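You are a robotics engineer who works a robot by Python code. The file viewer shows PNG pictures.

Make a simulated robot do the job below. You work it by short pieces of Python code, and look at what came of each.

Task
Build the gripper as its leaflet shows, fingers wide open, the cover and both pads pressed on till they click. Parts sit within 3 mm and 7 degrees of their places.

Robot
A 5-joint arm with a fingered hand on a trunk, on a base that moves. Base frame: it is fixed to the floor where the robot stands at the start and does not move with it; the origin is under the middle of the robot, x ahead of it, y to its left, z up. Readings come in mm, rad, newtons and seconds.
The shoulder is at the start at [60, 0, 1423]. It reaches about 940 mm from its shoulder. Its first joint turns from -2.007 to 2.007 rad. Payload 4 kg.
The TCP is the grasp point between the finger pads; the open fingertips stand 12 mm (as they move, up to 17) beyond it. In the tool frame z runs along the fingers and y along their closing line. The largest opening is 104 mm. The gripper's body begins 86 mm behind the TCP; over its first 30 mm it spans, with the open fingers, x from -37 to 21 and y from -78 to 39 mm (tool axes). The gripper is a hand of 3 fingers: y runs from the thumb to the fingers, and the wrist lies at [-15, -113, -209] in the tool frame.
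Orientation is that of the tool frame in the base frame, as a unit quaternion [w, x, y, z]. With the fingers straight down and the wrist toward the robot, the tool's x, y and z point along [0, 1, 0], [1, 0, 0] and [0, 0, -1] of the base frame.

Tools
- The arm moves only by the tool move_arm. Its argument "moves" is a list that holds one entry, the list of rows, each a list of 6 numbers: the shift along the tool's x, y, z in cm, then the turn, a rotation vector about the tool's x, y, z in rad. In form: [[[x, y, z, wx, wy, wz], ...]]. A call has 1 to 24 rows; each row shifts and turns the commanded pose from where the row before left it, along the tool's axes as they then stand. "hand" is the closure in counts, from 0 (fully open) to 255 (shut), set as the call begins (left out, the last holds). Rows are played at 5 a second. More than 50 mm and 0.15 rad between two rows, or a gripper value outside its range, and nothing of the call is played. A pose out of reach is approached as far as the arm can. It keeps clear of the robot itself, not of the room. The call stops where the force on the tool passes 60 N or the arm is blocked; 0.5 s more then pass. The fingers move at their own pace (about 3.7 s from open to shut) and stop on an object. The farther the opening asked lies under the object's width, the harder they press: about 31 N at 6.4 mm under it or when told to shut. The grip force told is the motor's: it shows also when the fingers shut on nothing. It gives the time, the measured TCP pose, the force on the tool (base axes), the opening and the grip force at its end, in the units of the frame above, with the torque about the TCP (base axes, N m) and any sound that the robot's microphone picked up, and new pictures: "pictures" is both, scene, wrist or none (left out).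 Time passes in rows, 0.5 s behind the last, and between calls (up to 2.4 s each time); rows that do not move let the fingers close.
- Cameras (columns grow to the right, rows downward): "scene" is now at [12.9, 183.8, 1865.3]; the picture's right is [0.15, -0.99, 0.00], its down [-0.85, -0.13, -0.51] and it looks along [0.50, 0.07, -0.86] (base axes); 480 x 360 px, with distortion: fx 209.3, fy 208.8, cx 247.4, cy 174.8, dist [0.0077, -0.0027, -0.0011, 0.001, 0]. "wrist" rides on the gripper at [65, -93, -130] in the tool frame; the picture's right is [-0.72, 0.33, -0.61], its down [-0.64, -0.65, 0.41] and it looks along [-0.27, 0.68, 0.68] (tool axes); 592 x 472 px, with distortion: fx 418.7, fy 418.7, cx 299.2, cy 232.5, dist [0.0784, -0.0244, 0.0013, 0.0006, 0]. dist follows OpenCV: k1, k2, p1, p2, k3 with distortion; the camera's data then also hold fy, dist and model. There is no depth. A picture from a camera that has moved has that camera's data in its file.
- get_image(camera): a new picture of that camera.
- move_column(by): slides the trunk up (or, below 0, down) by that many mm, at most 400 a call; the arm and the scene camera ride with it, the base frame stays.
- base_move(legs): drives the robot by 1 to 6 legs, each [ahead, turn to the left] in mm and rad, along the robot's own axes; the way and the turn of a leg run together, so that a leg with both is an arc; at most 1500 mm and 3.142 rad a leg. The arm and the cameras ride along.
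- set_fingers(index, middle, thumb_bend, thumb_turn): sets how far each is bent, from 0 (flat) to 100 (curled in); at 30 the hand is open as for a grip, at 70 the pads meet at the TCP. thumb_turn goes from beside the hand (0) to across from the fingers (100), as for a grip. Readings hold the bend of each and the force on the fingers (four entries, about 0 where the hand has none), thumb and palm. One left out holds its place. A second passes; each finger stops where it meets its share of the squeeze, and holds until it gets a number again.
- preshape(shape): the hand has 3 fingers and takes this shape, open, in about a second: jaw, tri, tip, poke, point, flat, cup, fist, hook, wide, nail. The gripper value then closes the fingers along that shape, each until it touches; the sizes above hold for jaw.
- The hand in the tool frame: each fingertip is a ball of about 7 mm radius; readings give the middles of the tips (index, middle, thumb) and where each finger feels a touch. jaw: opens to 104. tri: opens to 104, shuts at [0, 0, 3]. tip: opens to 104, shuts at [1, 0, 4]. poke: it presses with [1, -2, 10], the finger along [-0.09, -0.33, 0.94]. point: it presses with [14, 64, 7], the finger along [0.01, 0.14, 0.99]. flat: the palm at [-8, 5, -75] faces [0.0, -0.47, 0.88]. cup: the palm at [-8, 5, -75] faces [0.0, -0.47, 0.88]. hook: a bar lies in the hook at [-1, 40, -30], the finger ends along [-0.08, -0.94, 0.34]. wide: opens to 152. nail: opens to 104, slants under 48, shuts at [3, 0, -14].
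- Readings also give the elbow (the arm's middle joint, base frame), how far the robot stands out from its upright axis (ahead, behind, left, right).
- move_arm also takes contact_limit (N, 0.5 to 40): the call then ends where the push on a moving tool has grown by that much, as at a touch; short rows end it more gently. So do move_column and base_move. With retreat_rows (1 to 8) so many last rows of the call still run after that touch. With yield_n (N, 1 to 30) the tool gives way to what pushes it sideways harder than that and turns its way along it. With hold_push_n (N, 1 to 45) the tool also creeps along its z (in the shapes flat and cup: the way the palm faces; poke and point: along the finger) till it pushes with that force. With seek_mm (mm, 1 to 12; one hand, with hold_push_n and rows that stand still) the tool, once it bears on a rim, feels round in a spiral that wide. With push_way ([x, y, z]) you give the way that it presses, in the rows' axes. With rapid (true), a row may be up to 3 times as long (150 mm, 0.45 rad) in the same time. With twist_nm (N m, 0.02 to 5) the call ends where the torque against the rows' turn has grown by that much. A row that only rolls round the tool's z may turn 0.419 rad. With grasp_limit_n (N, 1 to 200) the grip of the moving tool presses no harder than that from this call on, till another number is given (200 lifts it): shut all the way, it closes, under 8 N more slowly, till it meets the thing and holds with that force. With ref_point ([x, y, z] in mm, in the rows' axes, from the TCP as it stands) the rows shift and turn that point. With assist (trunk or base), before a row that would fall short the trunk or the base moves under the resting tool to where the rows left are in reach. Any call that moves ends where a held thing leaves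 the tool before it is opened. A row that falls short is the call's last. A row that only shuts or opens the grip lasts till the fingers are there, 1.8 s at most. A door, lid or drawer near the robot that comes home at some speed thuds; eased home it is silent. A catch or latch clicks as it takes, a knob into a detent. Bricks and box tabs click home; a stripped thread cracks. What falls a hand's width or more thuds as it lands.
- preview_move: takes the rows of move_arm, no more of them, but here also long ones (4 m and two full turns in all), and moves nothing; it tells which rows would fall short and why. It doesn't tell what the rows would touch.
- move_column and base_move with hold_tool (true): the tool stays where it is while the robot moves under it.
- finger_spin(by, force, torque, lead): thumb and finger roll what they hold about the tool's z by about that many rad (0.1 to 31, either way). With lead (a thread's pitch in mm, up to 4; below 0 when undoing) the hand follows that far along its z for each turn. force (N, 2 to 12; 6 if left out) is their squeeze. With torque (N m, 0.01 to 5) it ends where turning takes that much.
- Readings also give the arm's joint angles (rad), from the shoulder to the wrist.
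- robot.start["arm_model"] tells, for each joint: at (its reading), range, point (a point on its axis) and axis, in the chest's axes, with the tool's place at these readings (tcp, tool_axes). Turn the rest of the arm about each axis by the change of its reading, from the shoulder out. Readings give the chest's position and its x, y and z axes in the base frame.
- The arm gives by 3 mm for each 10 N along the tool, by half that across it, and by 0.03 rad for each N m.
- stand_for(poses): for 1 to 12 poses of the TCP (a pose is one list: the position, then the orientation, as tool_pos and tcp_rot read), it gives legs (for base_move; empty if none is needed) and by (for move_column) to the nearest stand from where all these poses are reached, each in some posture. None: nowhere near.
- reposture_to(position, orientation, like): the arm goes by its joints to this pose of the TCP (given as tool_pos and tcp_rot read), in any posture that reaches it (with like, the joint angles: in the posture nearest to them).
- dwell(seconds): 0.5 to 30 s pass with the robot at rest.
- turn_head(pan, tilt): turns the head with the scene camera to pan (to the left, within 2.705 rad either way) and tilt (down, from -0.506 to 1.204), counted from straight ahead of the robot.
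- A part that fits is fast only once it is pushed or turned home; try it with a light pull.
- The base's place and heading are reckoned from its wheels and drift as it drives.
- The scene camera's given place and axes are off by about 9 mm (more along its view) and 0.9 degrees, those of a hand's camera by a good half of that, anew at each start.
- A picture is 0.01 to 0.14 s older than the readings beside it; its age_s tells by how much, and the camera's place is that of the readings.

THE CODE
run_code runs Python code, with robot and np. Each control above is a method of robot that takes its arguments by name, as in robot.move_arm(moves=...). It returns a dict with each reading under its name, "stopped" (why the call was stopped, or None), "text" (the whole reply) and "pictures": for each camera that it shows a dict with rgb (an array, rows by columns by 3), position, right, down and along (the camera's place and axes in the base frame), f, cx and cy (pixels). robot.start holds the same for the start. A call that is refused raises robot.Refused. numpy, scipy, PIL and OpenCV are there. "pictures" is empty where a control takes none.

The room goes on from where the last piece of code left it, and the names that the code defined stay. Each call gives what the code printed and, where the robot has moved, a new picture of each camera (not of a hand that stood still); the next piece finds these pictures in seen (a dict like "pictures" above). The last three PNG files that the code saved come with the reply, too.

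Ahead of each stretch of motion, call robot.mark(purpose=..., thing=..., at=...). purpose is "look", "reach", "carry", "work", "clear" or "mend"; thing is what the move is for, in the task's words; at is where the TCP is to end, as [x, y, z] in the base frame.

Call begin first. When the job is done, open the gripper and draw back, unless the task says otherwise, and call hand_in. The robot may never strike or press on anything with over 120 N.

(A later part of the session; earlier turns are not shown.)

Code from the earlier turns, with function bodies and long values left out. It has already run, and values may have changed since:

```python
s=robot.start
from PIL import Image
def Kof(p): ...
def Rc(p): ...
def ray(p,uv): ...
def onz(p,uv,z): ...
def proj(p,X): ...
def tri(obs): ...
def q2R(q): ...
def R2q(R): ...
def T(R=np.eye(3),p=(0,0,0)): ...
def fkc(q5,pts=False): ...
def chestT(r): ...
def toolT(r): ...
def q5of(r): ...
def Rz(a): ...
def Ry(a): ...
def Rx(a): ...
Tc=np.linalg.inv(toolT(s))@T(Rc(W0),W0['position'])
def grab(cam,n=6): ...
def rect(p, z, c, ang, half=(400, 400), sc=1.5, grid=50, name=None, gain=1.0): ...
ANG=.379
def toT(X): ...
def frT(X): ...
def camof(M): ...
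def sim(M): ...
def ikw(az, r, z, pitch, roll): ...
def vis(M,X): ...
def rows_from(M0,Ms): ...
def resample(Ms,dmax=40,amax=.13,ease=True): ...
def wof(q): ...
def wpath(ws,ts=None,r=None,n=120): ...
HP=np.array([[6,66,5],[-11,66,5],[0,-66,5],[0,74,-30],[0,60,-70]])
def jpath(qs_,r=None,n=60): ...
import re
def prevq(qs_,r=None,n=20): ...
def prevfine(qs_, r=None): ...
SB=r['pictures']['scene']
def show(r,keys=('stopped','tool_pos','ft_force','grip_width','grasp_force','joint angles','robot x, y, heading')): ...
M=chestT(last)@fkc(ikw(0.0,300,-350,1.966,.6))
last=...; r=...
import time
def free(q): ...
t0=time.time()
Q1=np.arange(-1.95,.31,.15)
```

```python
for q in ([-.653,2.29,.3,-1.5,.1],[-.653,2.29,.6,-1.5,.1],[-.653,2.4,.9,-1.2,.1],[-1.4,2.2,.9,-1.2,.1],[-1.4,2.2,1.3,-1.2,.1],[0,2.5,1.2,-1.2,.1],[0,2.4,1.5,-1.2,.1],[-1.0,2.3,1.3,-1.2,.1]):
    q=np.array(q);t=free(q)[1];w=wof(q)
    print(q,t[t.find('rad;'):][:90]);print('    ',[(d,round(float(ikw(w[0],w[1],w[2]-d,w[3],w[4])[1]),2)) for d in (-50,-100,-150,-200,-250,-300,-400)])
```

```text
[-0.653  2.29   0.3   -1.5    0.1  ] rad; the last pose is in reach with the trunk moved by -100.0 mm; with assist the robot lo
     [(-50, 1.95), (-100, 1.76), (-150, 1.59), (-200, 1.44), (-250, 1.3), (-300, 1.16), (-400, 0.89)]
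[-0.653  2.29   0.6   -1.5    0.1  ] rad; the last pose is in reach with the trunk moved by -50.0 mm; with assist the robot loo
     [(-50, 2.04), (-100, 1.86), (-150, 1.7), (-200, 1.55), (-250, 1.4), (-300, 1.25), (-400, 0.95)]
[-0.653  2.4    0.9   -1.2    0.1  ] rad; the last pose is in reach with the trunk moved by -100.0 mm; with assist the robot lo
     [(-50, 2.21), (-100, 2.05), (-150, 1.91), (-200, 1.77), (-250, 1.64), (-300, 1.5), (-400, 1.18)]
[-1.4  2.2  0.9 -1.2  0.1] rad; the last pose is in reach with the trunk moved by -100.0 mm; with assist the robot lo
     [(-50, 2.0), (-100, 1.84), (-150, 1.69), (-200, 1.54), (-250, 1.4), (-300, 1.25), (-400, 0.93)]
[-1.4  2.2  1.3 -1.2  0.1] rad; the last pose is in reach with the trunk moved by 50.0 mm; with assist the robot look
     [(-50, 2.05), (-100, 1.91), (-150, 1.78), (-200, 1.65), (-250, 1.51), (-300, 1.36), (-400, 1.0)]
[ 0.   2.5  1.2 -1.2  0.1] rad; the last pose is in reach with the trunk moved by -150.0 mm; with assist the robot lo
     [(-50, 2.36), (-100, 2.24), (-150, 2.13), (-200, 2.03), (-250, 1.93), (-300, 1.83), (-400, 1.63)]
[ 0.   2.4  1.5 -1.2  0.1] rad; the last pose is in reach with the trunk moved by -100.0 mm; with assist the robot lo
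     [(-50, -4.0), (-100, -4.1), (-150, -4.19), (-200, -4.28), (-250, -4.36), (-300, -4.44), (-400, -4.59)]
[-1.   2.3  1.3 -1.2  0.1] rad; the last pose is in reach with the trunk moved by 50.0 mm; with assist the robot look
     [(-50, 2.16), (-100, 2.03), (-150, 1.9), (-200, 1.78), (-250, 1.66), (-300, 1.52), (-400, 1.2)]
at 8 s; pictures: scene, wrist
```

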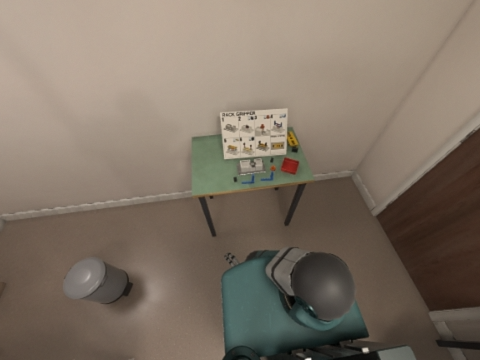

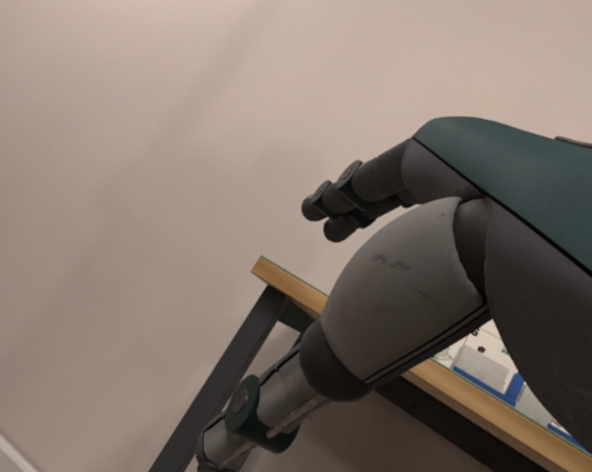

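```python
t0=time.time()
Q1=np.arange(-1.94,-.9,.1)
for q3,q4 in ((.15,-.5),(1.5,-1.5)):
    print('q3',q3);print('     ',' '.join('%5.2f'%x for x in Q1))
    for q2 in np.arange(1.84,2.37,.04):
        print('%5.2f'%q2,' '.join('%5s'%free(np.array([q1,q2,q3,q4,.1]))[0] for q1 in Q1))
print(time.time()-t0)
```

```text
q3 0.15
      -1.94 -1.84 -1.74 -1.64 -1.54 -1.44 -1.34 -1.24 -1.14 -1.04 -0.94
 1.84     #     +     +     +     +     +     +     +     +     +     +
 1.88     #     +     +     +     +     +     +     +     +     +     +
 1.92     #     +     +     +     +     +     +     +     +     +     +
 1.96     #     #     +     +     +     +     +     #     #     #     +
 2.00     #     #     #     #     #     #     #     #     #     #     +
 2.04     #     #     #     #     #     #     #     #     #     #     #
 2.08     #     #     #     #     #     #     #     #     #     #     #
 2.12     #     #     #     #     #     #     #     #     #     #     #
 2.16     #     +     #     #     #     #     #     +     #     #     #
 2.20     #     #     #     #     #     #     #     #     #     #     #
 2.24     #     #     #     #     #     #     #     #     #     #     #
 2.28     +     +     #     #     #     #     #     #     #     #     #
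 2.32     +     +     +     #     #     #     #     #     #     #     #
 2.36     +     #     #     #     #     #     #     +     #     #     #
q3 1.5
      -1.94 -1.84 -1.74 -1.64 -1.54 -1.44 -1.34 -1.24 -1.14 -1.04 -0.94
 1.84     #     +     +     +     +     +     +     +     +     +     +
 1.88     #     #     #     +     +     +     #     #     #     #     +
 1.92     #     #     #     #     #     #     #     #     #     #     +
 1.96     #     #     #     #     #     #     #     #     #     #     #
 2.00     #     #     #     #     #     #     #     #     #     #     #
 2.04     #     #     #     #     #     #     #     #     #     #     #
 2.08     #     +     #     #     #     #     #     +     #     #     #
 2.12     #     #     #     #     #     #     #     #     #     #     #
 2.16     #     #     #     #     #     #     #     #     #     #     #
 2.20     #     #     #     #     #     #     #     #     #     #     #
 2.24     #     #     #     #     #     #     #     #     #     #     #
 2.28     #     #     #     #     #     #     #     #     #     #     #
 2.32     #     #     #     #     +     +     +     +     #     #     #
 2.36     #     #     #     #     +     +     +     +     +     #     #
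108.37204337120056
at 8 s; pictures: scene, wrist
```

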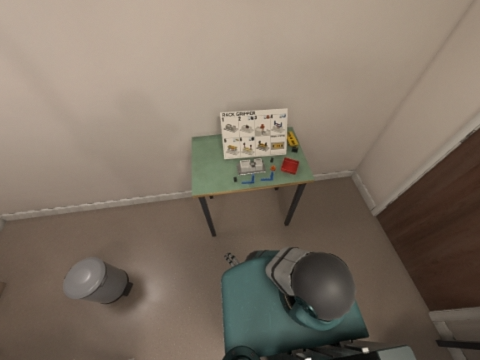

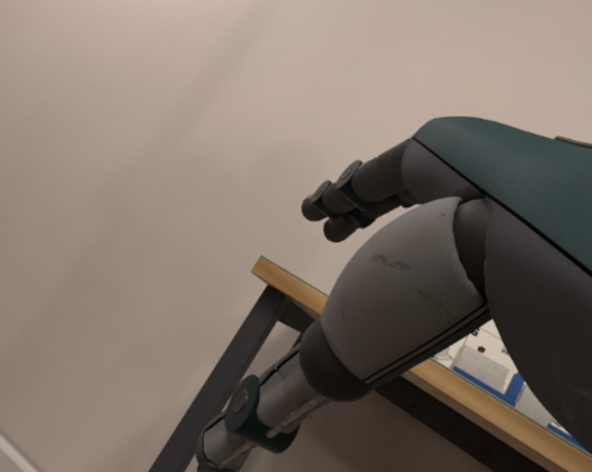

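```python
def fl(x): return [float(v) for v in x]
q=q5of(last);qa=q+[0,0,-.08,.45,.3]
Ms=jpath([qa]);rows=rows_from(Ms[0],resample(Ms))
print(robot.preview_move(moves=[rows])['text'])
robot.mark(purpose='look',thing='leaflet',at=fl(Ms[-1][:3,3]))
r=robot.move_arm(moves=[rows],pictures='none');last=r;show(r)
p0=np.array(r['tool_pos'])
for by in (-8,-4,-3):
    qb=q5of(last)
    r=robot.move_column(by=by,hold_tool=True);last=r;show(r);print(r['chest position'],np.array(r['tool_pos'])-p0)
    if r['stopped'] or np.linalg.norm(np.array(r['tool_pos'])-p0)>2.5: break
print(r['text'])
```

```text
every row is in reach
fingertips at the last pose, as now bent (base frame): [[-64.0, 269.0, 699.0], [-51.0, 260.0, 693.0], [-139.0, 206.0, 636.0]]
{'stopped': None, 'tool_pos': [-99.8, 234.7, 668.2], 'ft_force': [0.2, -0.1, -0.5], 'grip_width': 103.4, 'grasp_force': 0.1, 'joint angles': [-0.654, 2.59, 0.0, 0.838, 0.0, -1.557, 0.403], 'robot x, y, heading': [-289.3, -56.4, 0.36]} T [-635.881  254.97   668.2  ]
{'stopped': None, 'tool_pos': [-99.7, 234.5, 668.4], 'ft_force': [-0.2, -0.7, 0.8], 'grip_width': 103.4, 'grasp_force': 0.2, 'joint angles': [-0.653, 2.588, 0.0, 0.841, 0.0, -1.559, 0.401], 'robot x, y, heading': [-289.4, -56.4, 0.36]} T [-635.862  254.747  668.4  ]
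[-288.8, -54.6, 1422.1] [ 0.1 -0.2  0.2]
{'stopped': None, 'tool_pos': [-99.7, 234.5, 668.4], 'ft_force': [-1.0, 0.3, 0.2], 'grip_width': 103.4, 'grasp_force': 0.2, 'joint angles': [-0.653, 2.588, 0.0, 0.841, 0.0, -1.559, 0.401], 'robot x, y, heading': [-289.4, -56.4, 0.36]} T [-635.862  254.747  668.4  ]
[-288.8, -54.6, 1422.1] [ 0.1 -0.2  0.2]
{'stopped': None, 'tool_pos': [-99.7, 234.5, 668.4], 'ft_force': [-0.7, 0.8, 0.1], 'grip_width': 103.4, 'grasp_force': 0.2, 'joint angles': [-0.653, 2.588, 0.0, 0.841, 0.0, -1.559, 0.401], 'robot x, y, heading': [-289.4, -56.4, 0.36]} T [-635.862  254.747  668.4  ]
[-288.8, -54.6, 1422.1] [ 0.1 -0.2  0.2]
t: 12.2
tool_pos: [-99.7, 234.5, 668.4]
tcp_rot: [-0.074, 0.366, 0.865, 0.335]
ft_force: [-0.7, 0.8, 0.1]
wrist_torque: [0.02, -0.01, 0.0]
grip_width: 103.4
grasp_force: 0.2
shape: jaw
bend: [30.0, 30.0, 30.0, 97.0]
finger forces: [0.0, 0.0, 0.0, 0.2, 0.0, 0.0]
fingertips: [[4.9, 58.5, 3.1], [-11.6, 58.4, 3.2], [-0.4, -58.1, 1.9]]
joint angles: [-0.653, 2.588, 0.0, 0.841, 0.0, -1.559, 0.401]
elbow: [-157.7, 91.2, 1114.4]
trunk travel left (down, up): [-936.0, 54.0]
robot x, y, heading: [-289.4, -56.4, 0.36]
stands out: [348.0, 286.0, 326.0, 326.0]
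chest position: [-288.8, -54.6, 1422.1]
chest axes: [[0.9353, 0.3539, 0.0], [-0.3539, 0.9353, -0.0001], [0.0, 0.0001, 1.0]]
head pan, tilt: [-0.148, 0.949]
at 12 s; pictures: scene, wrist
```

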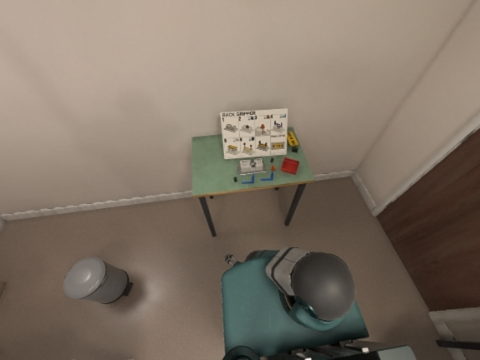

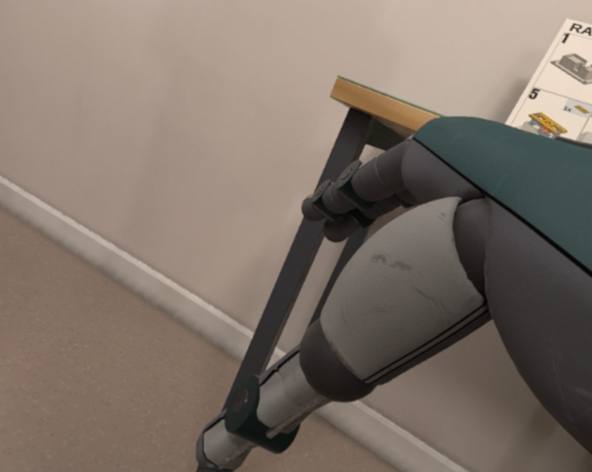

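```python
r=robot.move_column(by=-15,hold_tool=True);last=r;print(r['text']);print(np.array(r['tool_pos'])-p0)
```

```text
t: 13.3
tool_pos: [-99.7, 234.5, 668.4]
tcp_rot: [-0.074, 0.366, 0.865, 0.335]
ft_force: [0.6, 0.4, 0.3]
wrist_torque: [-0.02, 0.01, 0.05]
grip_width: 103.4
grasp_force: 0.1
shape: jaw
bend: [30.0, 30.0, 30.0, 97.0]
finger forces: [0.0, 0.0, 0.0, 0.1, 0.0, 0.0]
fingertips: [[4.9, 58.5, 3.1], [-11.6, 58.4, 3.2], [-0.4, -58.1, 1.9]]
joint angles: [-0.653, 2.588, 0.0, 0.841, 0.0, -1.559, 0.401]
elbow: [-157.7, 91.2, 1114.4]
out of reach, approached as far as the arm can: row 1
trunk travel left (down, up): [-936.0, 54.0]
robot x, y, heading: [-289.4, -56.4, 0.36]
stands out: [348.0, 286.0, 326.0, 326.0]
chest position: [-288.8, -54.6, 1422.1]
chest axes: [[0.9353, 0.3539, 0.0], [-0.3539, 0.9353, -0.0001], [0.0, 0.0001, 1.0]]
head pan, tilt: [-0.148, 0.949]
[ 0.1 -0.2  0.2]
at 13 s; pictures: scene, wrist
```

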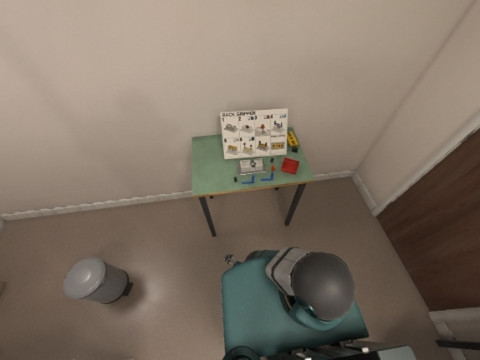

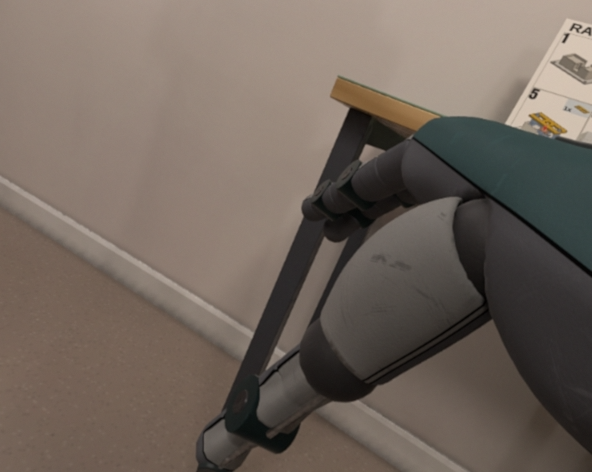

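```python
def spine_to(q1,q3=.84,q4=-1.56,q5=.4):
    sp=[(-.8,2.57),(-1.0,2.52),(-1.2,2.47)]
    P=[np.array([a,b,q3,q4,q5]) for a,b in sp if a>q1+1e-6]
    return P+[np.array([q1,np.interp(-q1,[.65,.8,1,1.2,1.3],[2.59,2.57,2.52,2.42,2.4]),q3,q4,q5])]
for q1 in np.arange(-1.0,-1.96,-.025):
    P=spine_to(q1);e=P[-1].copy();e[1]=2.1
    x=prevfine(P+[e]);print('%.3f'%q1,x if x=='ok' else (x[0][:2],x[1][:68]))
```

```text
-1.000 (array([-1.  ,  2.42]), "the arm would meet the robot's body; short by 6.0 mm and 0.0 rad; th")
-1.025 (array([-1.025,  2.406]), "the arm would meet the robot's body; short by 7.0 mm and 0.017 rad; ")
-1.050 (array([-1.05 ,  2.377]), "the arm would meet the robot's body; short by 16.0 mm and 0.017 rad;")
-1.075 (array([-1.075,  2.368]), "the arm would meet the robot's body; short by 13.0 mm and 0.017 rad;")
-1.100 (array([-1.1  ,  2.359]), "the arm would meet the robot's body; short by 8.0 mm and 0.017 rad; ")
-1.125 (array([-1.125,  2.332]), "the arm would meet the robot's body; short by 17.0 mm and 0.017 rad;")
-1.150 (array([-1.15 ,  2.324]), "the arm would meet the robot's body; short by 7.0 mm and 0.0 rad; th")
-1.175 (array([-1.175,  2.31 ]), "the arm would meet the robot's body; short by 5.0 mm and 0.0 rad; th")
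-1.200 (array([-1.2  ,  2.268]), "the arm would meet the robot's body; short by 8.0 mm and 0.017 rad; ")
-1.225 (array([-1.225,  2.275]), "the arm would meet the robot's body; short by 7.0 mm and 0.017 rad; ")
-1.250 (array([-1.25 ,  2.272]), "the arm would meet the robot's body; short by 13.0 mm and 0.017 rad;")
-1.275 (array([-1.275,  2.286]), "the arm would meet the robot's body; short by 4.0 mm and 0.0 rad; th")
-1.300 (array([-1.3  ,  2.283]), "the arm would meet the robot's body; short by 10.0 mm and 0.017 rad;")
-1.325 (array([-1.325,  2.283]), "the arm would meet the robot's body; short by 13.0 mm and 0.017 rad;")
-1.350 (array([-1.35 ,  2.283]), "the arm would meet the robot's body; short by 15.0 mm and 0.017 rad;")
-1.375 (array([-1.375,  2.294]), "the arm would meet the robot's body; short by 8.0 mm and 0.017 rad; ")
-1.400 (array([-1.4  ,  2.294]), "the arm would meet the robot's body; short by 10.0 mm and 0.017 rad;")
-1.425 (array([-1.425,  2.294]), "the arm would meet the robot's body; short by 14.0 mm and 0.017 rad;")
-1.450 (array([-1.45 ,  2.294]), "the arm would meet the robot's body; short by 14.0 mm and 0.017 rad;")
-1.475 (array([-1.475,  2.294]), "the arm would meet the robot's body; short by 16.0 mm and 0.017 rad;")
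-1.500 (array([-1.5  ,  2.294]), "the arm would meet the robot's body; short by 16.0 mm and 0.017 rad;")
-1.525 (array([-1.525,  2.306]), "the arm would meet the robot's body; short by 6.0 mm and 0.0 rad; an")
-1.550 (array([-1.55 ,  2.306]), "the arm would meet the robot's body; short by 8.0 mm and 0.017 rad; ")
-1.575 (array([-1.575,  2.306]), "the arm would meet the robot's body; short by 8.0 mm and 0.017 rad; ")
-1.600 (array([-1.6  ,  2.306]), "the arm would meet the robot's body; short by 8.0 mm and 0.017 rad; ")
-1.625 (array([-1.625,  2.306]), "the arm would meet the robot's body; short by 8.0 mm and 0.017 rad; ")
-1.650 (array([-1.65 ,  2.306]), "the arm would meet the robot's body; short by 7.0 mm and 0.0 rad; an")
-1.675 (array([-1.675,  2.3  ]), "the arm would meet the robot's body; short by 10.0 mm and 0.017 rad;")
-1.700 (array([-1.7,  2.3]), "the arm would meet the robot's body; short by 10.0 mm and 0.017 rad;")
-1.725 (array([-1.725,  2.3  ]), "the arm would meet the robot's body; short by 9.0 mm and 0.017 rad; ")
-1.750 (array([-1.75,  2.3 ]), "the arm would meet the robot's body; short by 6.0 mm and 0.0 rad; an")
-1.775 (array([-1.775,  2.3  ]), "the arm would meet the robot's body; short by 4.0 mm and 0.0 rad; an")
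-1.800 (array([-1.8 ,  2.28]), "the arm would meet the robot's body; short by 18.0 mm and 0.017 rad;")
-1.825 (array([-1.825,  2.293]), "the arm would meet the robot's body; short by 5.0 mm and 0.0 rad; an")
-1.850 (array([-1.85 ,  2.271]), "the arm would meet the robot's body; short by 18.0 mm and 0.017 rad;")
-1.875 (array([-1.875,  2.271]), "the arm would meet the robot's body; short by 15.0 mm and 0.017 rad;")
-1.900 (array([-1.9  ,  2.271]), "the arm would meet the robot's body; short by 13.0 mm and 0.017 rad;")
-1.925 (array([-1.925,  2.271]), "the arm would meet the robot's body; short by 10.0 mm and 0.017 rad;")
-1.950 (array([-1.95 ,  2.271]), "the arm would meet the robot's body; short by 5.0 mm and 0.0 rad; no")
at 13 s; pictures: scene, wrist
```

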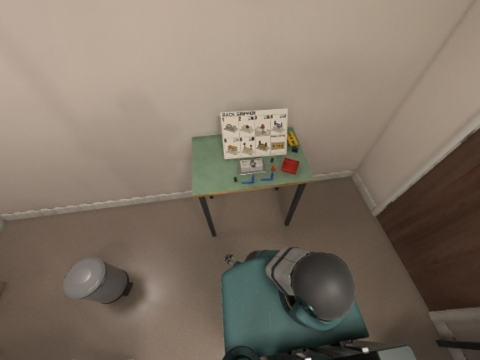

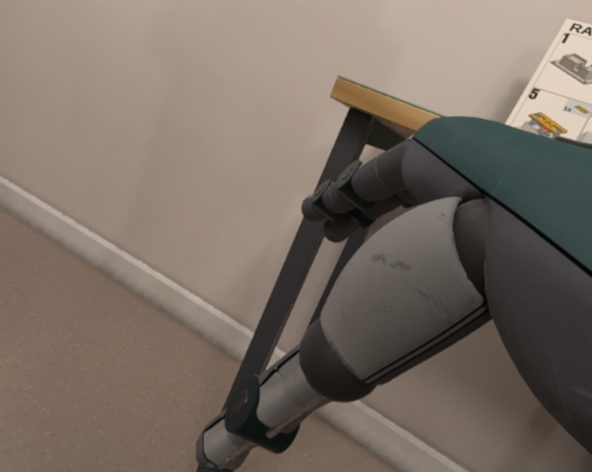

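```python
def bound(x):
    if x=='ok': return x
    m=re.search(r'short by ([\d.]+) mm',x[1]);M=fkc(x[0]);L=np.linalg.norm(M[:3,3]-[60,0,0])
    return (x[0][[0,2]],round(x[0][1]+float(m.group(1))/L,3),x[1][:20])
for q1 in (-1.2,-1.55,-1.94):
  for q3 in (.05,.2,.4,.6,1.1,1.4,1.6,1.8):
    P=spine_to(q1);a=P[-1].copy();a[1]=2.35;b=a.copy();b[2]=q3;b[3]=-1.9 if q3>1 else -1.56;e=b.copy();e[1]=2.15
    print(q1,q3,bound(prevfine(P+[a,b,e])))
```

```text
-1.2 0.05 (array([-1.2 ,  0.05]), np.float64(2.272), 'the arm would meet t')
-1.2 0.2 (array([-1.2,  0.2]), np.float64(2.224), 'the arm would meet t')
-1.2 0.4 (array([-1.2,  0.4]), np.float64(2.285), 'the arm would meet t')
-1.2 0.6 (array([-1.2,  0.6]), np.float64(2.282), 'the arm would meet t')
-1.2 1.1 (array([-1.2,  1.1]), np.float64(2.277), 'the arm would meet t')
-1.2 1.4 (array([-1.2,  1.4]), np.float64(2.275), 'the arm would meet t')
-1.2 1.6 (array([-1.2,  1.6]), np.float64(2.275), 'the arm would meet t')
-1.2 1.8 (array([-1.2,  1.8]), np.float64(2.376), 'the arm would meet t')
-1.55 0.05 (array([-1.55 ,  0.182]), np.float64(2.409), 'the arm would meet t')
-1.55 0.2 (array([-1.55,  0.2 ]), np.float64(2.41), 'the arm would meet t')
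-1.55 0.4 (array([-1.55,  0.4 ]), np.float64(2.325), 'the arm would meet t')
-1.55 0.6 (array([-1.55,  0.6 ]), np.float64(2.32), 'the arm would meet t')
-1.55 1.1 (array([-1.55,  1.1 ]), np.float64(2.315), 'the arm would meet t')
-1.55 1.4 (array([-1.55,  1.4 ]), np.float64(2.312), 'the arm would meet t')
-1.55 1.6 (array([-1.55 ,  1.473]), np.float64(2.363), 'the arm would meet t')
-1.55 1.8 (array([-1.55 ,  1.526]), np.float64(2.396), 'the arm would meet t')
-1.94 0.05 (array([-1.94 ,  0.182]), np.float64(2.368), 'the arm would meet t')
-1.94 0.2 (array([-1.94,  0.2 ]), np.float64(2.367), 'the arm would meet t')
-1.94 0.4 (array([-1.94,  0.4 ]), np.float64(2.287), 'the arm would meet t')
-1.94 0.6 (array([-1.94,  0.6 ]), np.float64(2.283), 'the arm would meet t')
-1.94 1.1 (array([-1.94,  1.1 ]), np.float64(2.277), 'the arm would meet t')
-1.94 1.4 (array([-1.94,  1.12]), np.float64(2.359), 'the arm would meet t')
-1.94 1.6 (array([-1.94,  1.22]), np.float64(2.412), 'the arm would meet t')
-1.94 1.8 (array([-1.94 ,  1.114]), np.float64(2.358), 'the arm would meet t')
at 13 s; pictures: scene, wrist
```

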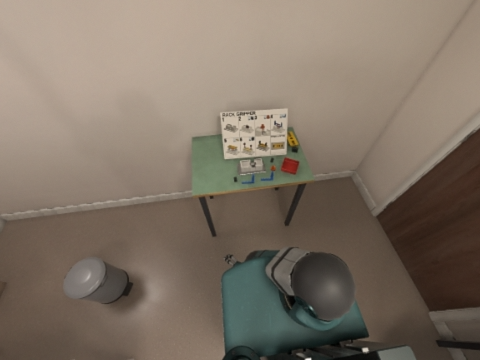

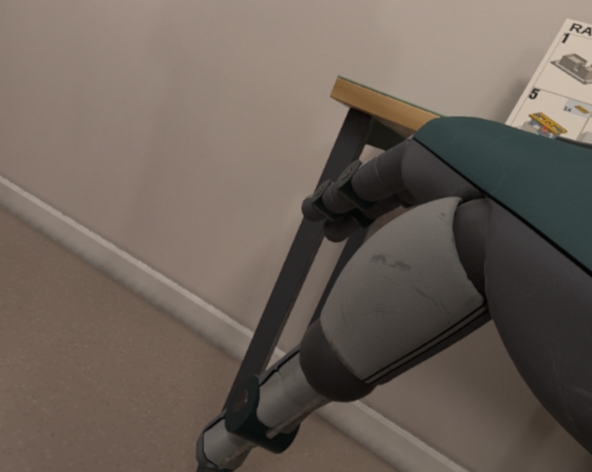

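```python
robot.mark(purpose='look',thing='leaflet',at=fl(np.array(last['tool_pos'])+[0,0,54]))
r=robot.move_column(by=54);last=r;print(r['text'])
for q1 in (-.8,-1.2,-1.55):
    P=spine_to(q1);e=P[-1].copy();e[1]-=.3
    print(q1,bound(prevfine(P+[e])))
```

```text
t: 14.5
tool_pos: [-98.7, 234.4, 707.2]
tcp_rot: [-0.074, 0.366, 0.866, 0.334]
ft_force: [0.7, 0.5, 0.5]
wrist_torque: [-0.03, 0.0, 0.04]
grip_width: 103.4
grasp_force: 0.1
shape: jaw
bend: [30.0, 30.0, 30.0, 97.0]
finger forces: [0.0, 0.0, 0.0, 0.1, 0.0, 0.1]
fingertips: [[4.9, 58.5, 3.1], [-11.6, 58.4, 3.2], [-0.4, -58.1, 1.9]]
joint angles: [-0.653, 2.571, 0.0, 0.876, 0.0, -1.576, 0.401]
elbow: [-150.9, 94.1, 1150.6]
trunk travel left (down, up): [-971.0, 19.0]
robot x, y, heading: [-289.4, -56.4, 0.36]
stands out: [348.0, 286.0, 326.0, 326.0]
chest position: [-287.6, -55.1, 1458.4]
chest axes: [[0.9353, 0.3539, -0.0005], [-0.3539, 0.9353, -0.0006], [0.0003, 0.0008, 1.0]]
head pan, tilt: [-0.148, 0.949]
stops so far: 1
stopped: the arm was blocked (arm near the robot's body); the commanded pose is now the measured one
-0.8 (array([-0.8 ,  0.84]), np.float64(2.513), 'the arm would meet t')
-1.2 (array([-1.2 ,  0.84]), np.float64(2.285), 'the arm would meet t')
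-1.55 (array([-1.55,  0.84]), np.float64(2.322), 'the arm would meet t')
at 14 s; pictures: scene, wrist
```

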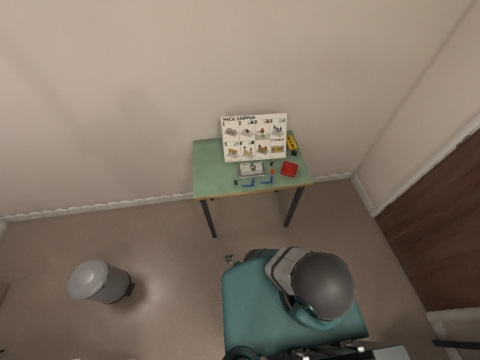

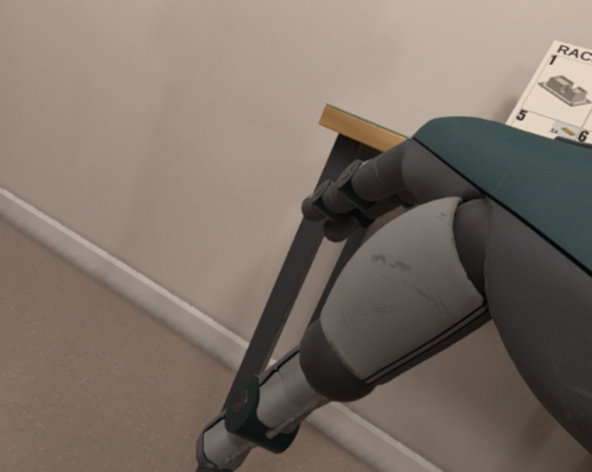

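```python
def q7(q): return fl([q[0],q[1],0,q[2],0,q[3],q[4]])
def repost(q):
    global last
    M=chestT(last)@fkc(q)
    try:
        r=robot.reposture_to(position=fl(M[:3,3]),orientation=fl(R2q(M[:3,:3])),like=q7(q));last=r;show(r);print('want',q,M[:3,3],r['chest position'],r['t']);return r
    except robot.Refused as e: print('refused',e)
qv=np.array([-1.35,2.35,.07,1.72-2.42,1.25])
robot.mark(purpose='look',thing='leaflet',at=fl((chestT(last)@fkc(qv))[:3,3]))
r=repost(qv)
if r: print(r['text'])
```

```text
refused it found no way there; nothing moved
at 14 s; pictures: scene, wrist
```

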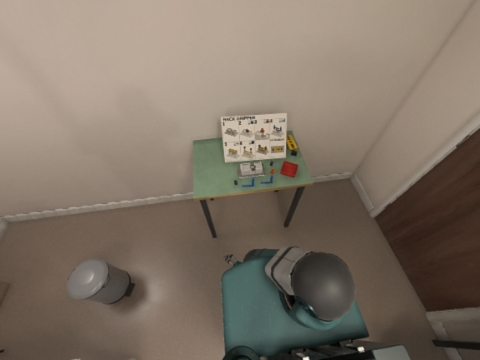

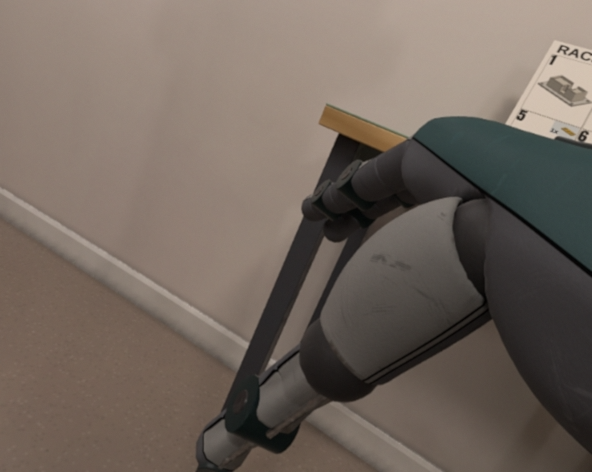

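```python
qs_=[np.array([-.85,2.56,.8,-1.5,.6]),np.array([-1.07,2.51,.68,-1.36,.9]),np.array([-1.3,2.44,.55,-1.24,1.2])]
Ms=jpath(qs_);rows=rows_from(Ms[0],resample(Ms,35,.1));print(len(rows))
t=robot.preview_move(moves=[rows])['text'];print(t)
if 'every row' in t:
    robot.mark(purpose='look',thing='leaflet',at=fl(Ms[-1][:3,3]))
    r=robot.move_arm(moves=[rows],pictures='none');last=r;print(r['text'],Ms[-1][:3,3])
```

```text
12
every row is in reach
fingertips at the last pose, as now bent (base frame): [[-282.0, 518.0, 803.0], [-276.0, 517.0, 787.0], [-360.0, 433.0, 777.0]]
t: 17.4
tool_pos: [-318.7, 472.8, 787.8]
tcp_rot: [-0.494, 0.26, 0.781, 0.278]
ft_force: [-0.6, -0.2, -0.1]
wrist_torque: [0.04, 0.01, -0.01]
grip_width: 103.4
grasp_force: 0.0
shape: jaw
bend: [30.0, 30.0, 30.0, 97.0]
finger forces: [0.0, 0.0, 0.1, 0.1, 0.0, 0.0]
fingertips: [[4.9, 58.5, 3.1], [-11.6, 58.4, 3.2], [-0.4, -58.1, 1.9]]
joint angles: [-1.3, 2.45, 0.0, 0.531, 0.0, -1.232, 1.199]
elbow: [-250.2, 153.5, 1171.6]
joints allow a turn about the tool's z of: [0.0, 0.0]
trunk travel left (down, up): [-971.0, 19.0]
robot x, y, heading: [-289.4, -56.4, 0.36]
stands out: [286.0, 286.0, 542.0, 326.0]
chest position: [-289.3, -55.0, 1457.8]
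chest axes: [[0.9353, 0.3539, 0.0], [-0.3539, 0.9353, -0.0002], [-0.0001, 0.0002, 1.0]]
head pan, tilt: [-0.148, 0.949]
stops so far: 1 [-316.475  472.681  789.193]
at 17 s; pictures: scene, wrist
```

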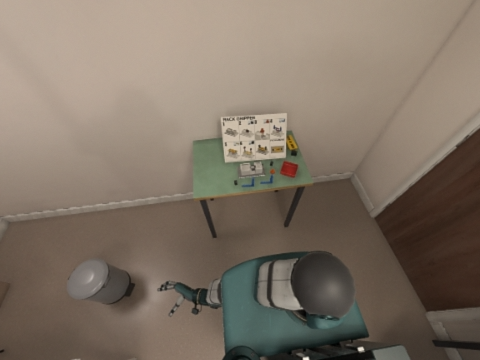

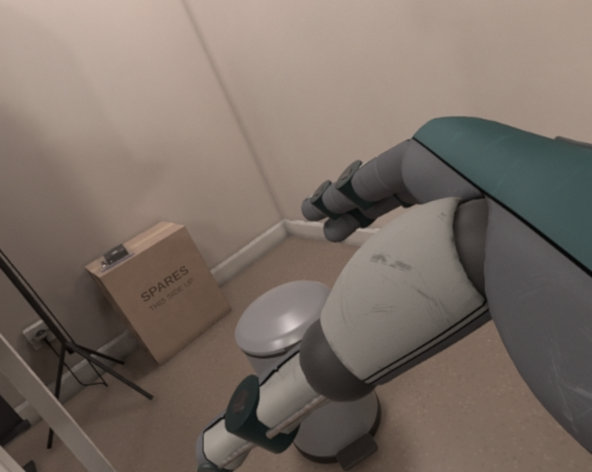

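```python
qup=ikw(1.3,430,-380,1.85,1.25);print(qup)
robot.mark(purpose='look',thing='leaflet',at=fl((chestT(last)@fkc(qup))[:3,3]))
r=repost(qup)
if not r:
    qv=np.array([-1.3,2.35,.07,1.72-2.42,1.25])
    robot.mark(purpose='look',thing='leaflet',at=fl((chestT(last)@fkc(qv))[:3,3]))
    r=repost(qv)
if r: print(r['text'])
```

```text
[-1.3    1.564  1.427 -1.14   1.25 ]
refused it found no way there; nothing moved
refused it found no way there; nothing moved
at 17 s; pictures: scene, wrist
```

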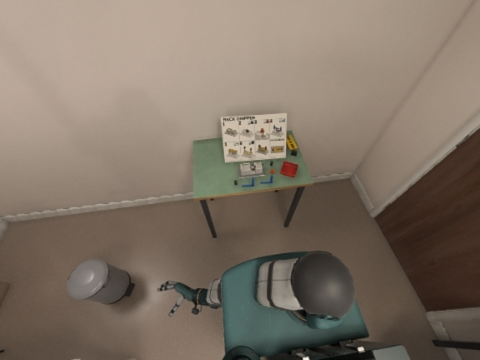

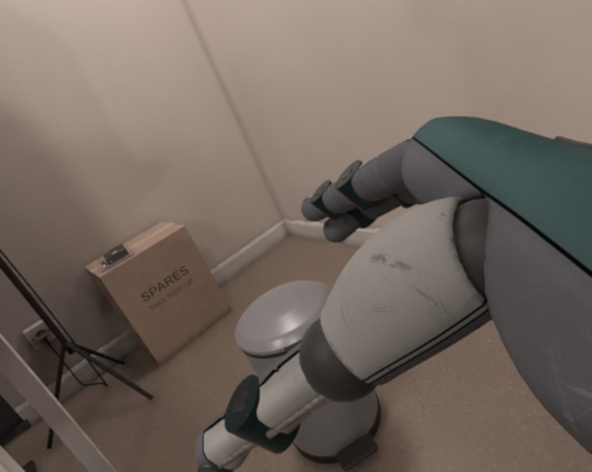

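```python
r=None
for q2,q3 in ((2.35,.09),(2.35,.11),(2.38,.09),(2.38,.12),(2.35,.14),(2.38,.14),(2.42,.1),(2.42,.14),(2.38,.17),(2.45,.14)):
    qv=np.array([-1.3,q2,q3,1.72-q2-q3,1.25])
    robot.mark(purpose='look',thing='leaflet',at=fl((chestT(last)@fkc(qv))[:3,3]))
    print(q2,q3);r=repost(qv)
    if r: print(r['text']);break
```

```text
2.35 0.09
refused it found no way there; nothing moved
2.35 0.11
refused it found no way there; nothing moved
2.38 0.09
refused it found no way there; nothing moved
2.38 0.12
refused it found no way there; nothing moved
2.35 0.14
refused it found no way there; nothing moved
2.38 0.14
refused it found no way there; nothing moved
2.42 0.1
refused it found no way there; nothing moved
2.42 0.14
{'stopped': None, 'tool_pos': [-331.8, 615.6, 872.1], 'ft_force': [0.4, -0.7, -0.2], 'grip_width': 103.5, 'grasp_force': 0.1, 'joint angles': [-1.3, 2.335, 0.0, 0.304, 0.0, -0.92, 1.25], 'robot x, y, heading': [-289.4, -56.4, 0.36]} T [-710.487  694.677  872.1  ]
want [-1.3   2.42  0.14 -0.84  1.25] [-330.764  615.147  870.733] [-289.3, -55.5, 1457.8] 18.4
t: 18.4
tool_pos: [-331.8, 615.6, 872.1]
tcp_rot: [-0.516, 0.265, 0.764, 0.284]
ft_force: [0.4, -0.7, -0.2]
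wrist_torque: [-0.01, 0.0, -0.01]
grip_width: 103.5
grasp_force: 0.1
shape: jaw
bend: [30.0, 30.0, 30.0, 97.0]
finger forces: [0.0, 0.0, 0.0, 0.0, 0.0, 0.0]
fingertips: [[4.9, 58.5, 3.1], [-11.6, 58.4, 3.2], [-0.4, -58.1, 1.9]]
joint angles: [-1.3, 2.335, 0.0, 0.304, 0.0, -0.92, 1.25]
elbow: [-252.9, 185.1, 1195.9]
trunk travel left (down, up): [-971.0, 19.0]
robot x, y, heading: [-289.4, -56.4, 0.36]
stands out: [286.0, 286.0, 679.0, 326.0]
chest position: [-289.3, -55.5, 1457.8]
chest axes: [[0.9353, 0.3539, 0.0001], [-0.3539, 0.9353, 0.0001], [0.0, -0.0001, 1.0]]
head pan, tilt: [-0.148, 0.949]
stops so far: 1
at 18 s; pictures: scene, wrist
```

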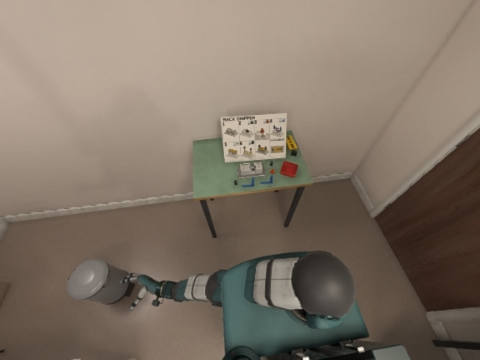

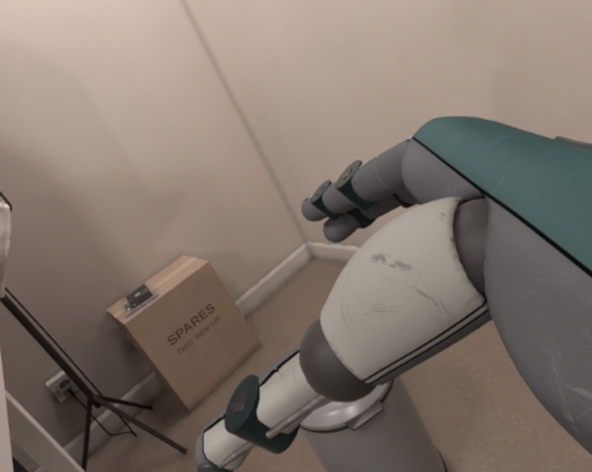

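```python
def after_legs(legs,r=None):
    r=r or last;x,y,h=r['robot x, y, heading'];B0=T(Rz(h),(x,y,0))
    for d,t in legs:
        if abs(t)<1e-6: x+=d*np.cos(h);y+=d*np.sin(h)
        else: x+=d/t*(np.sin(h+t)-np.sin(h));y-=d/t*(np.cos(h+t)-np.cos(h));h+=t
    return T(Rz(h),(x,y,0))@np.linalg.inv(B0)
ims=[]
for tn,dq in ((-1.15,0),(-1.25,0),(-1.35,0),(-1.15,.2),(-1.25,.2),(-1.35,.2)):
    D=after_legs([[0,tn]]);M=D@chestT(last)@fkc(q5of(last)+[0,0,0,dq,0]);print(tn,toT(M[:3,3]),toT((M@Tc)[:3,3]),toT(HP@M[:3,:3].T+M[:3,3])[:3].tolist());ims.append(sim(M))
Image.fromarray(np.vstack([np.hstack(ims[:3]),np.hstack(ims[3:])])).save('a.png')
S3=grab('scene',6)
rect(S3,803,frT([0,0,0]),ANG,(300,480),1.5,name='b.png');
```

```text
-1.15 [-250.234  124.163  871.856] [-399.981  120.542  958.272] [[-198.26608908815945, 85.42182192200558, 886.5330749357342], [-199.91776211231553, 79.79407782736637, 870.5768701041796], [-294.8229009308655, 171.55951838043413, 859.754737877435]]
-1.25 [-246.642   56.978  871.856] [-396.002   68.324  958.272] [[-198.8011437261728, 13.241995393692703, 886.533074935734], [-201.00640218586724, 7.807258739592751, 870.5768701041794], [-286.27615315609955, 108.58895858406564, 859.7547378774348]]
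-1.35 [-249.775  -10.23   871.856] [-397.256   15.97   958.272] [[-206.53948401494407, -58.52381631841806, 886.5330749357342], [-209.2762936966092, -63.711243439816066, 870.5768701041796], [-284.0586696532615, 45.079738265216704, 859.754737877435]]
-1.15 [-261.059  122.719  826.15 ] [-390.846  121.761  940.427] [[-207.11703421423977, 84.24086366783418, 831.318897164611], [-211.86378078068358, 78.19998995232511, 816.1539295818159], [-307.2814041857093, 169.89689221614935, 821.8244903085305]]
-1.25 [-257.557   56.621  826.15 ] [-386.791   68.626  940.427] [[-207.72577009070125, 12.950557104262964, 831.3188971646109], [-213.0518837583833, 7.413746523097564, 816.1539295818158], [-298.83840143838603, 108.17841357153883, 821.8244903085304]]
-1.35 [-260.671   -9.495  826.15 ] [-388.061   15.351  940.427] [[-215.4486197013754, -57.92282268805495, 831.318897164611], [-221.30088370310733, -62.90024815377588, 816.1539295818159], [-296.5991451306811, 45.9253764345048, 821.8244903085305]]
at 18 s; pictures: a.png, b.png
```

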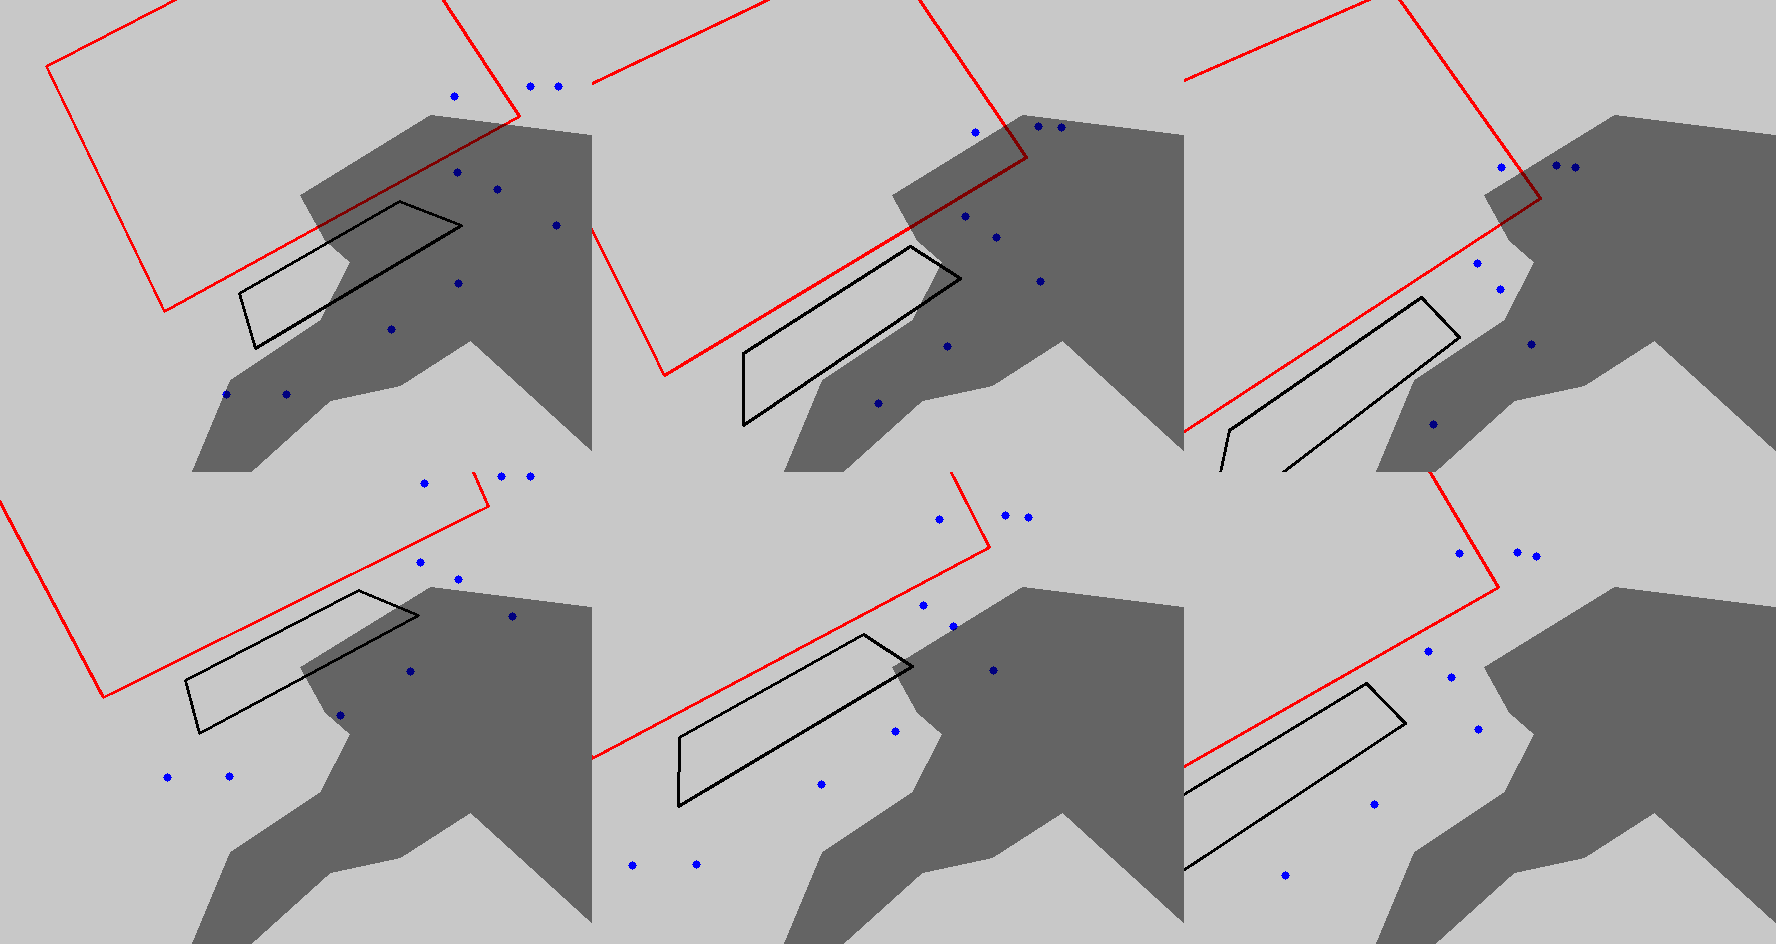

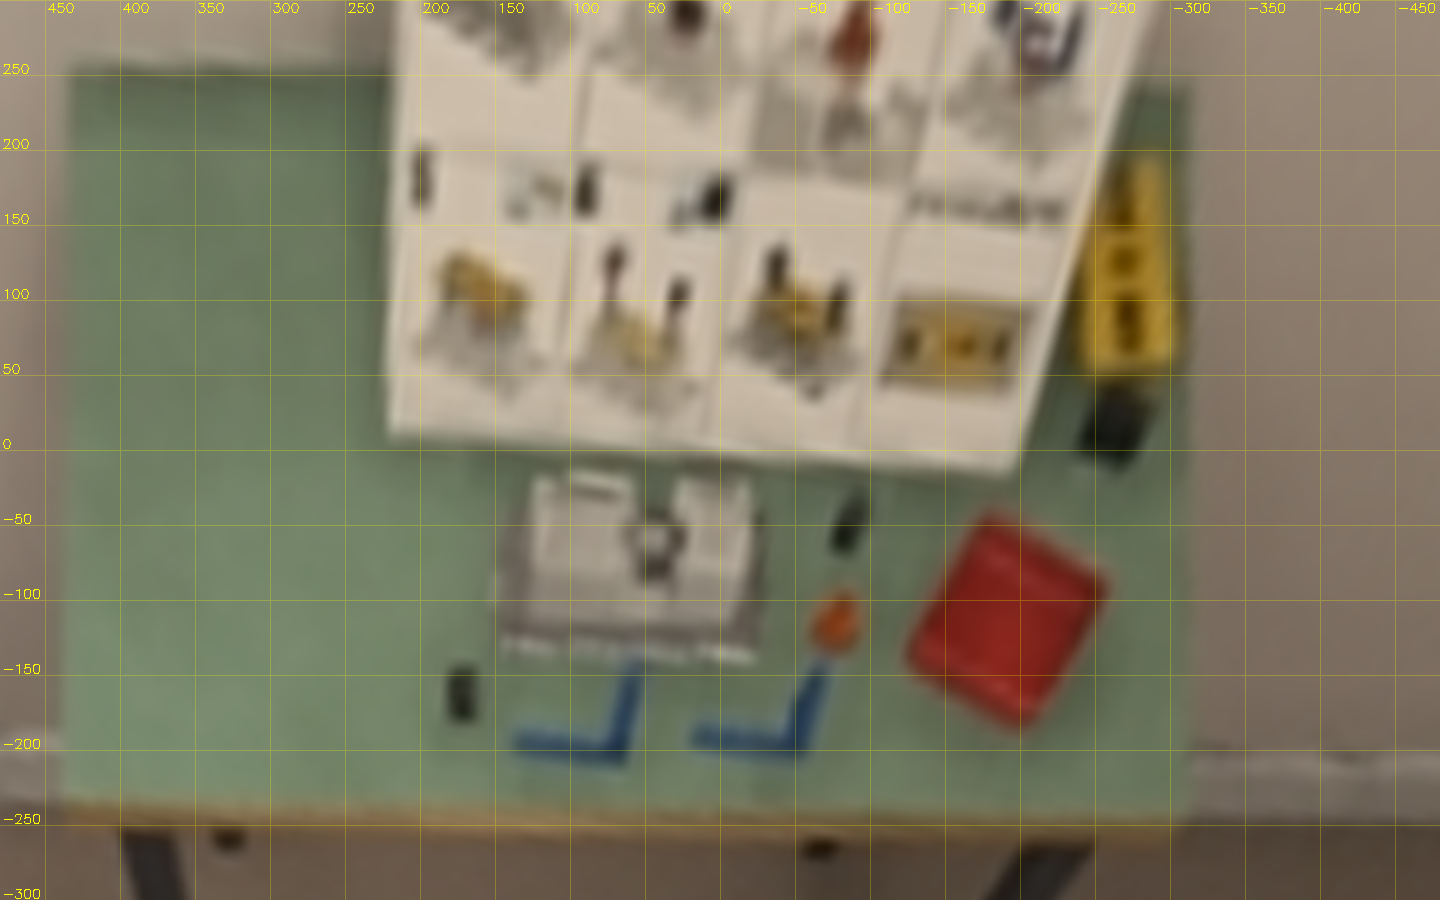

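```python
robot.mark(purpose='look',thing='leaflet',at=fl(np.array(last['tool_pos'])+[0,0,18]))
r=robot.move_column(by=18,contact_limit=20);last=r;print(r['text'])
for q in ([-1.22,2.30,.3,-.95,1.25],[-1.22,2.30,.25,-.9,1.25],[-1.22,2.30,.215,-.87,1.25],[-1.22,2.27,.215,-.87,1.25],[-1.22,2.24,.215,-.87,1.25],[-1.22,2.20,.215,-.87,1.25]):
    print(q,wof(q),prevfine([np.array(q)]))
```

```text
t: 20.5
tool_pos: [-331.0, 615.7, 887.6]
tcp_rot: [-0.516, 0.265, 0.764, 0.284]
ft_force: [-0.1, 0.4, 0.3]
wrist_torque: [-0.05, 0.01, 0.07]
grip_width: 103.5
grasp_force: 0.1
shape: jaw
bend: [30.0, 30.0, 30.0, 97.0]
finger forces: [0.1, 0.0, 0.0, 0.1, 0.0, 0.0]
fingertips: [[4.9, 58.5, 3.1], [-11.6, 58.4, 3.2], [-0.4, -58.1, 1.9]]
joint angles: [-1.3, 2.32, 0.0, 0.337, 0.0, -0.935, 1.25]
elbow: [-255.3, 188.5, 1216.6]
trunk travel left (down, up): [-989.0, 1.0]
robot x, y, heading: [-289.4, -56.4, 0.36]
stands out: [286.0, 286.0, 679.0, 326.0]
chest position: [-289.4, -55.0, 1476.1]
chest axes: [[0.9353, 0.3539, 0.0], [-0.3539, 0.9353, -0.0004], [-0.0001, 0.0004, 1.0]]
head pan, tilt: [-0.148, 0.949]
stops so far: 1
[-1.22, 2.3, 0.3, -0.95, 1.25] [   1.22   443.003 -538.585    1.65     1.25 ] ok
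[-1.22, 2.3, 0.25, -0.9, 1.25] [   1.22   456.956 -527.492    1.65     1.25 ] (array([-1.253,  2.308,  0.286, -0.915,  1.25 ]), "the arm would meet the robot's body; short by 3.0 mm and 0.0 rad; another posture of the arm reaches the last pose; with assist th")
[-1.22, 2.3, 0.215, -0.87, 1.25] [   1.22   466.385 -519.319    1.645    1.25 ] (array([-1.223,  2.301,  0.22 , -0.873,  1.25 ]), "the arm would meet the robot's body; short by 4.0 mm and 0.0 rad; another posture of the arm reaches the last pose; with assist th")
[-1.22, 2.27, 0.215, -0.87, 1.25] [   1.22   481.753 -505.096    1.615    1.25 ] (array([-1.293,  2.316,  0.327, -0.93 ,  1.25 ]), "the arm would meet the robot's body; short by 5.0 mm and 0.0 rad; the last pose is in reach with the trunk moved by -100.0 mm; wit")
[-1.22, 2.24, 0.215, -0.87, 1.25] [   1.22   496.686 -490.418    1.585    1.25 ] (array([-1.293,  2.313,  0.327, -0.93 ,  1.25 ]), "the arm would meet the robot's body; short by 6.0 mm and 0.0 rad; the last pose is in reach with the trunk moved by -100.0 mm; wit")
[-1.22, 2.2, 0.215, -0.87, 1.25] [   1.22   515.901 -470.164    1.545    1.25 ] (array([-1.293,  2.31 ,  0.327, -0.93 ,  1.25 ]), "the arm would meet the robot's body; short by 7.0 mm and 0.0 rad; the last pose is in reach with the trunk moved by -100.0 mm; wit")
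at 21 s; pictures: scene, wrist
```

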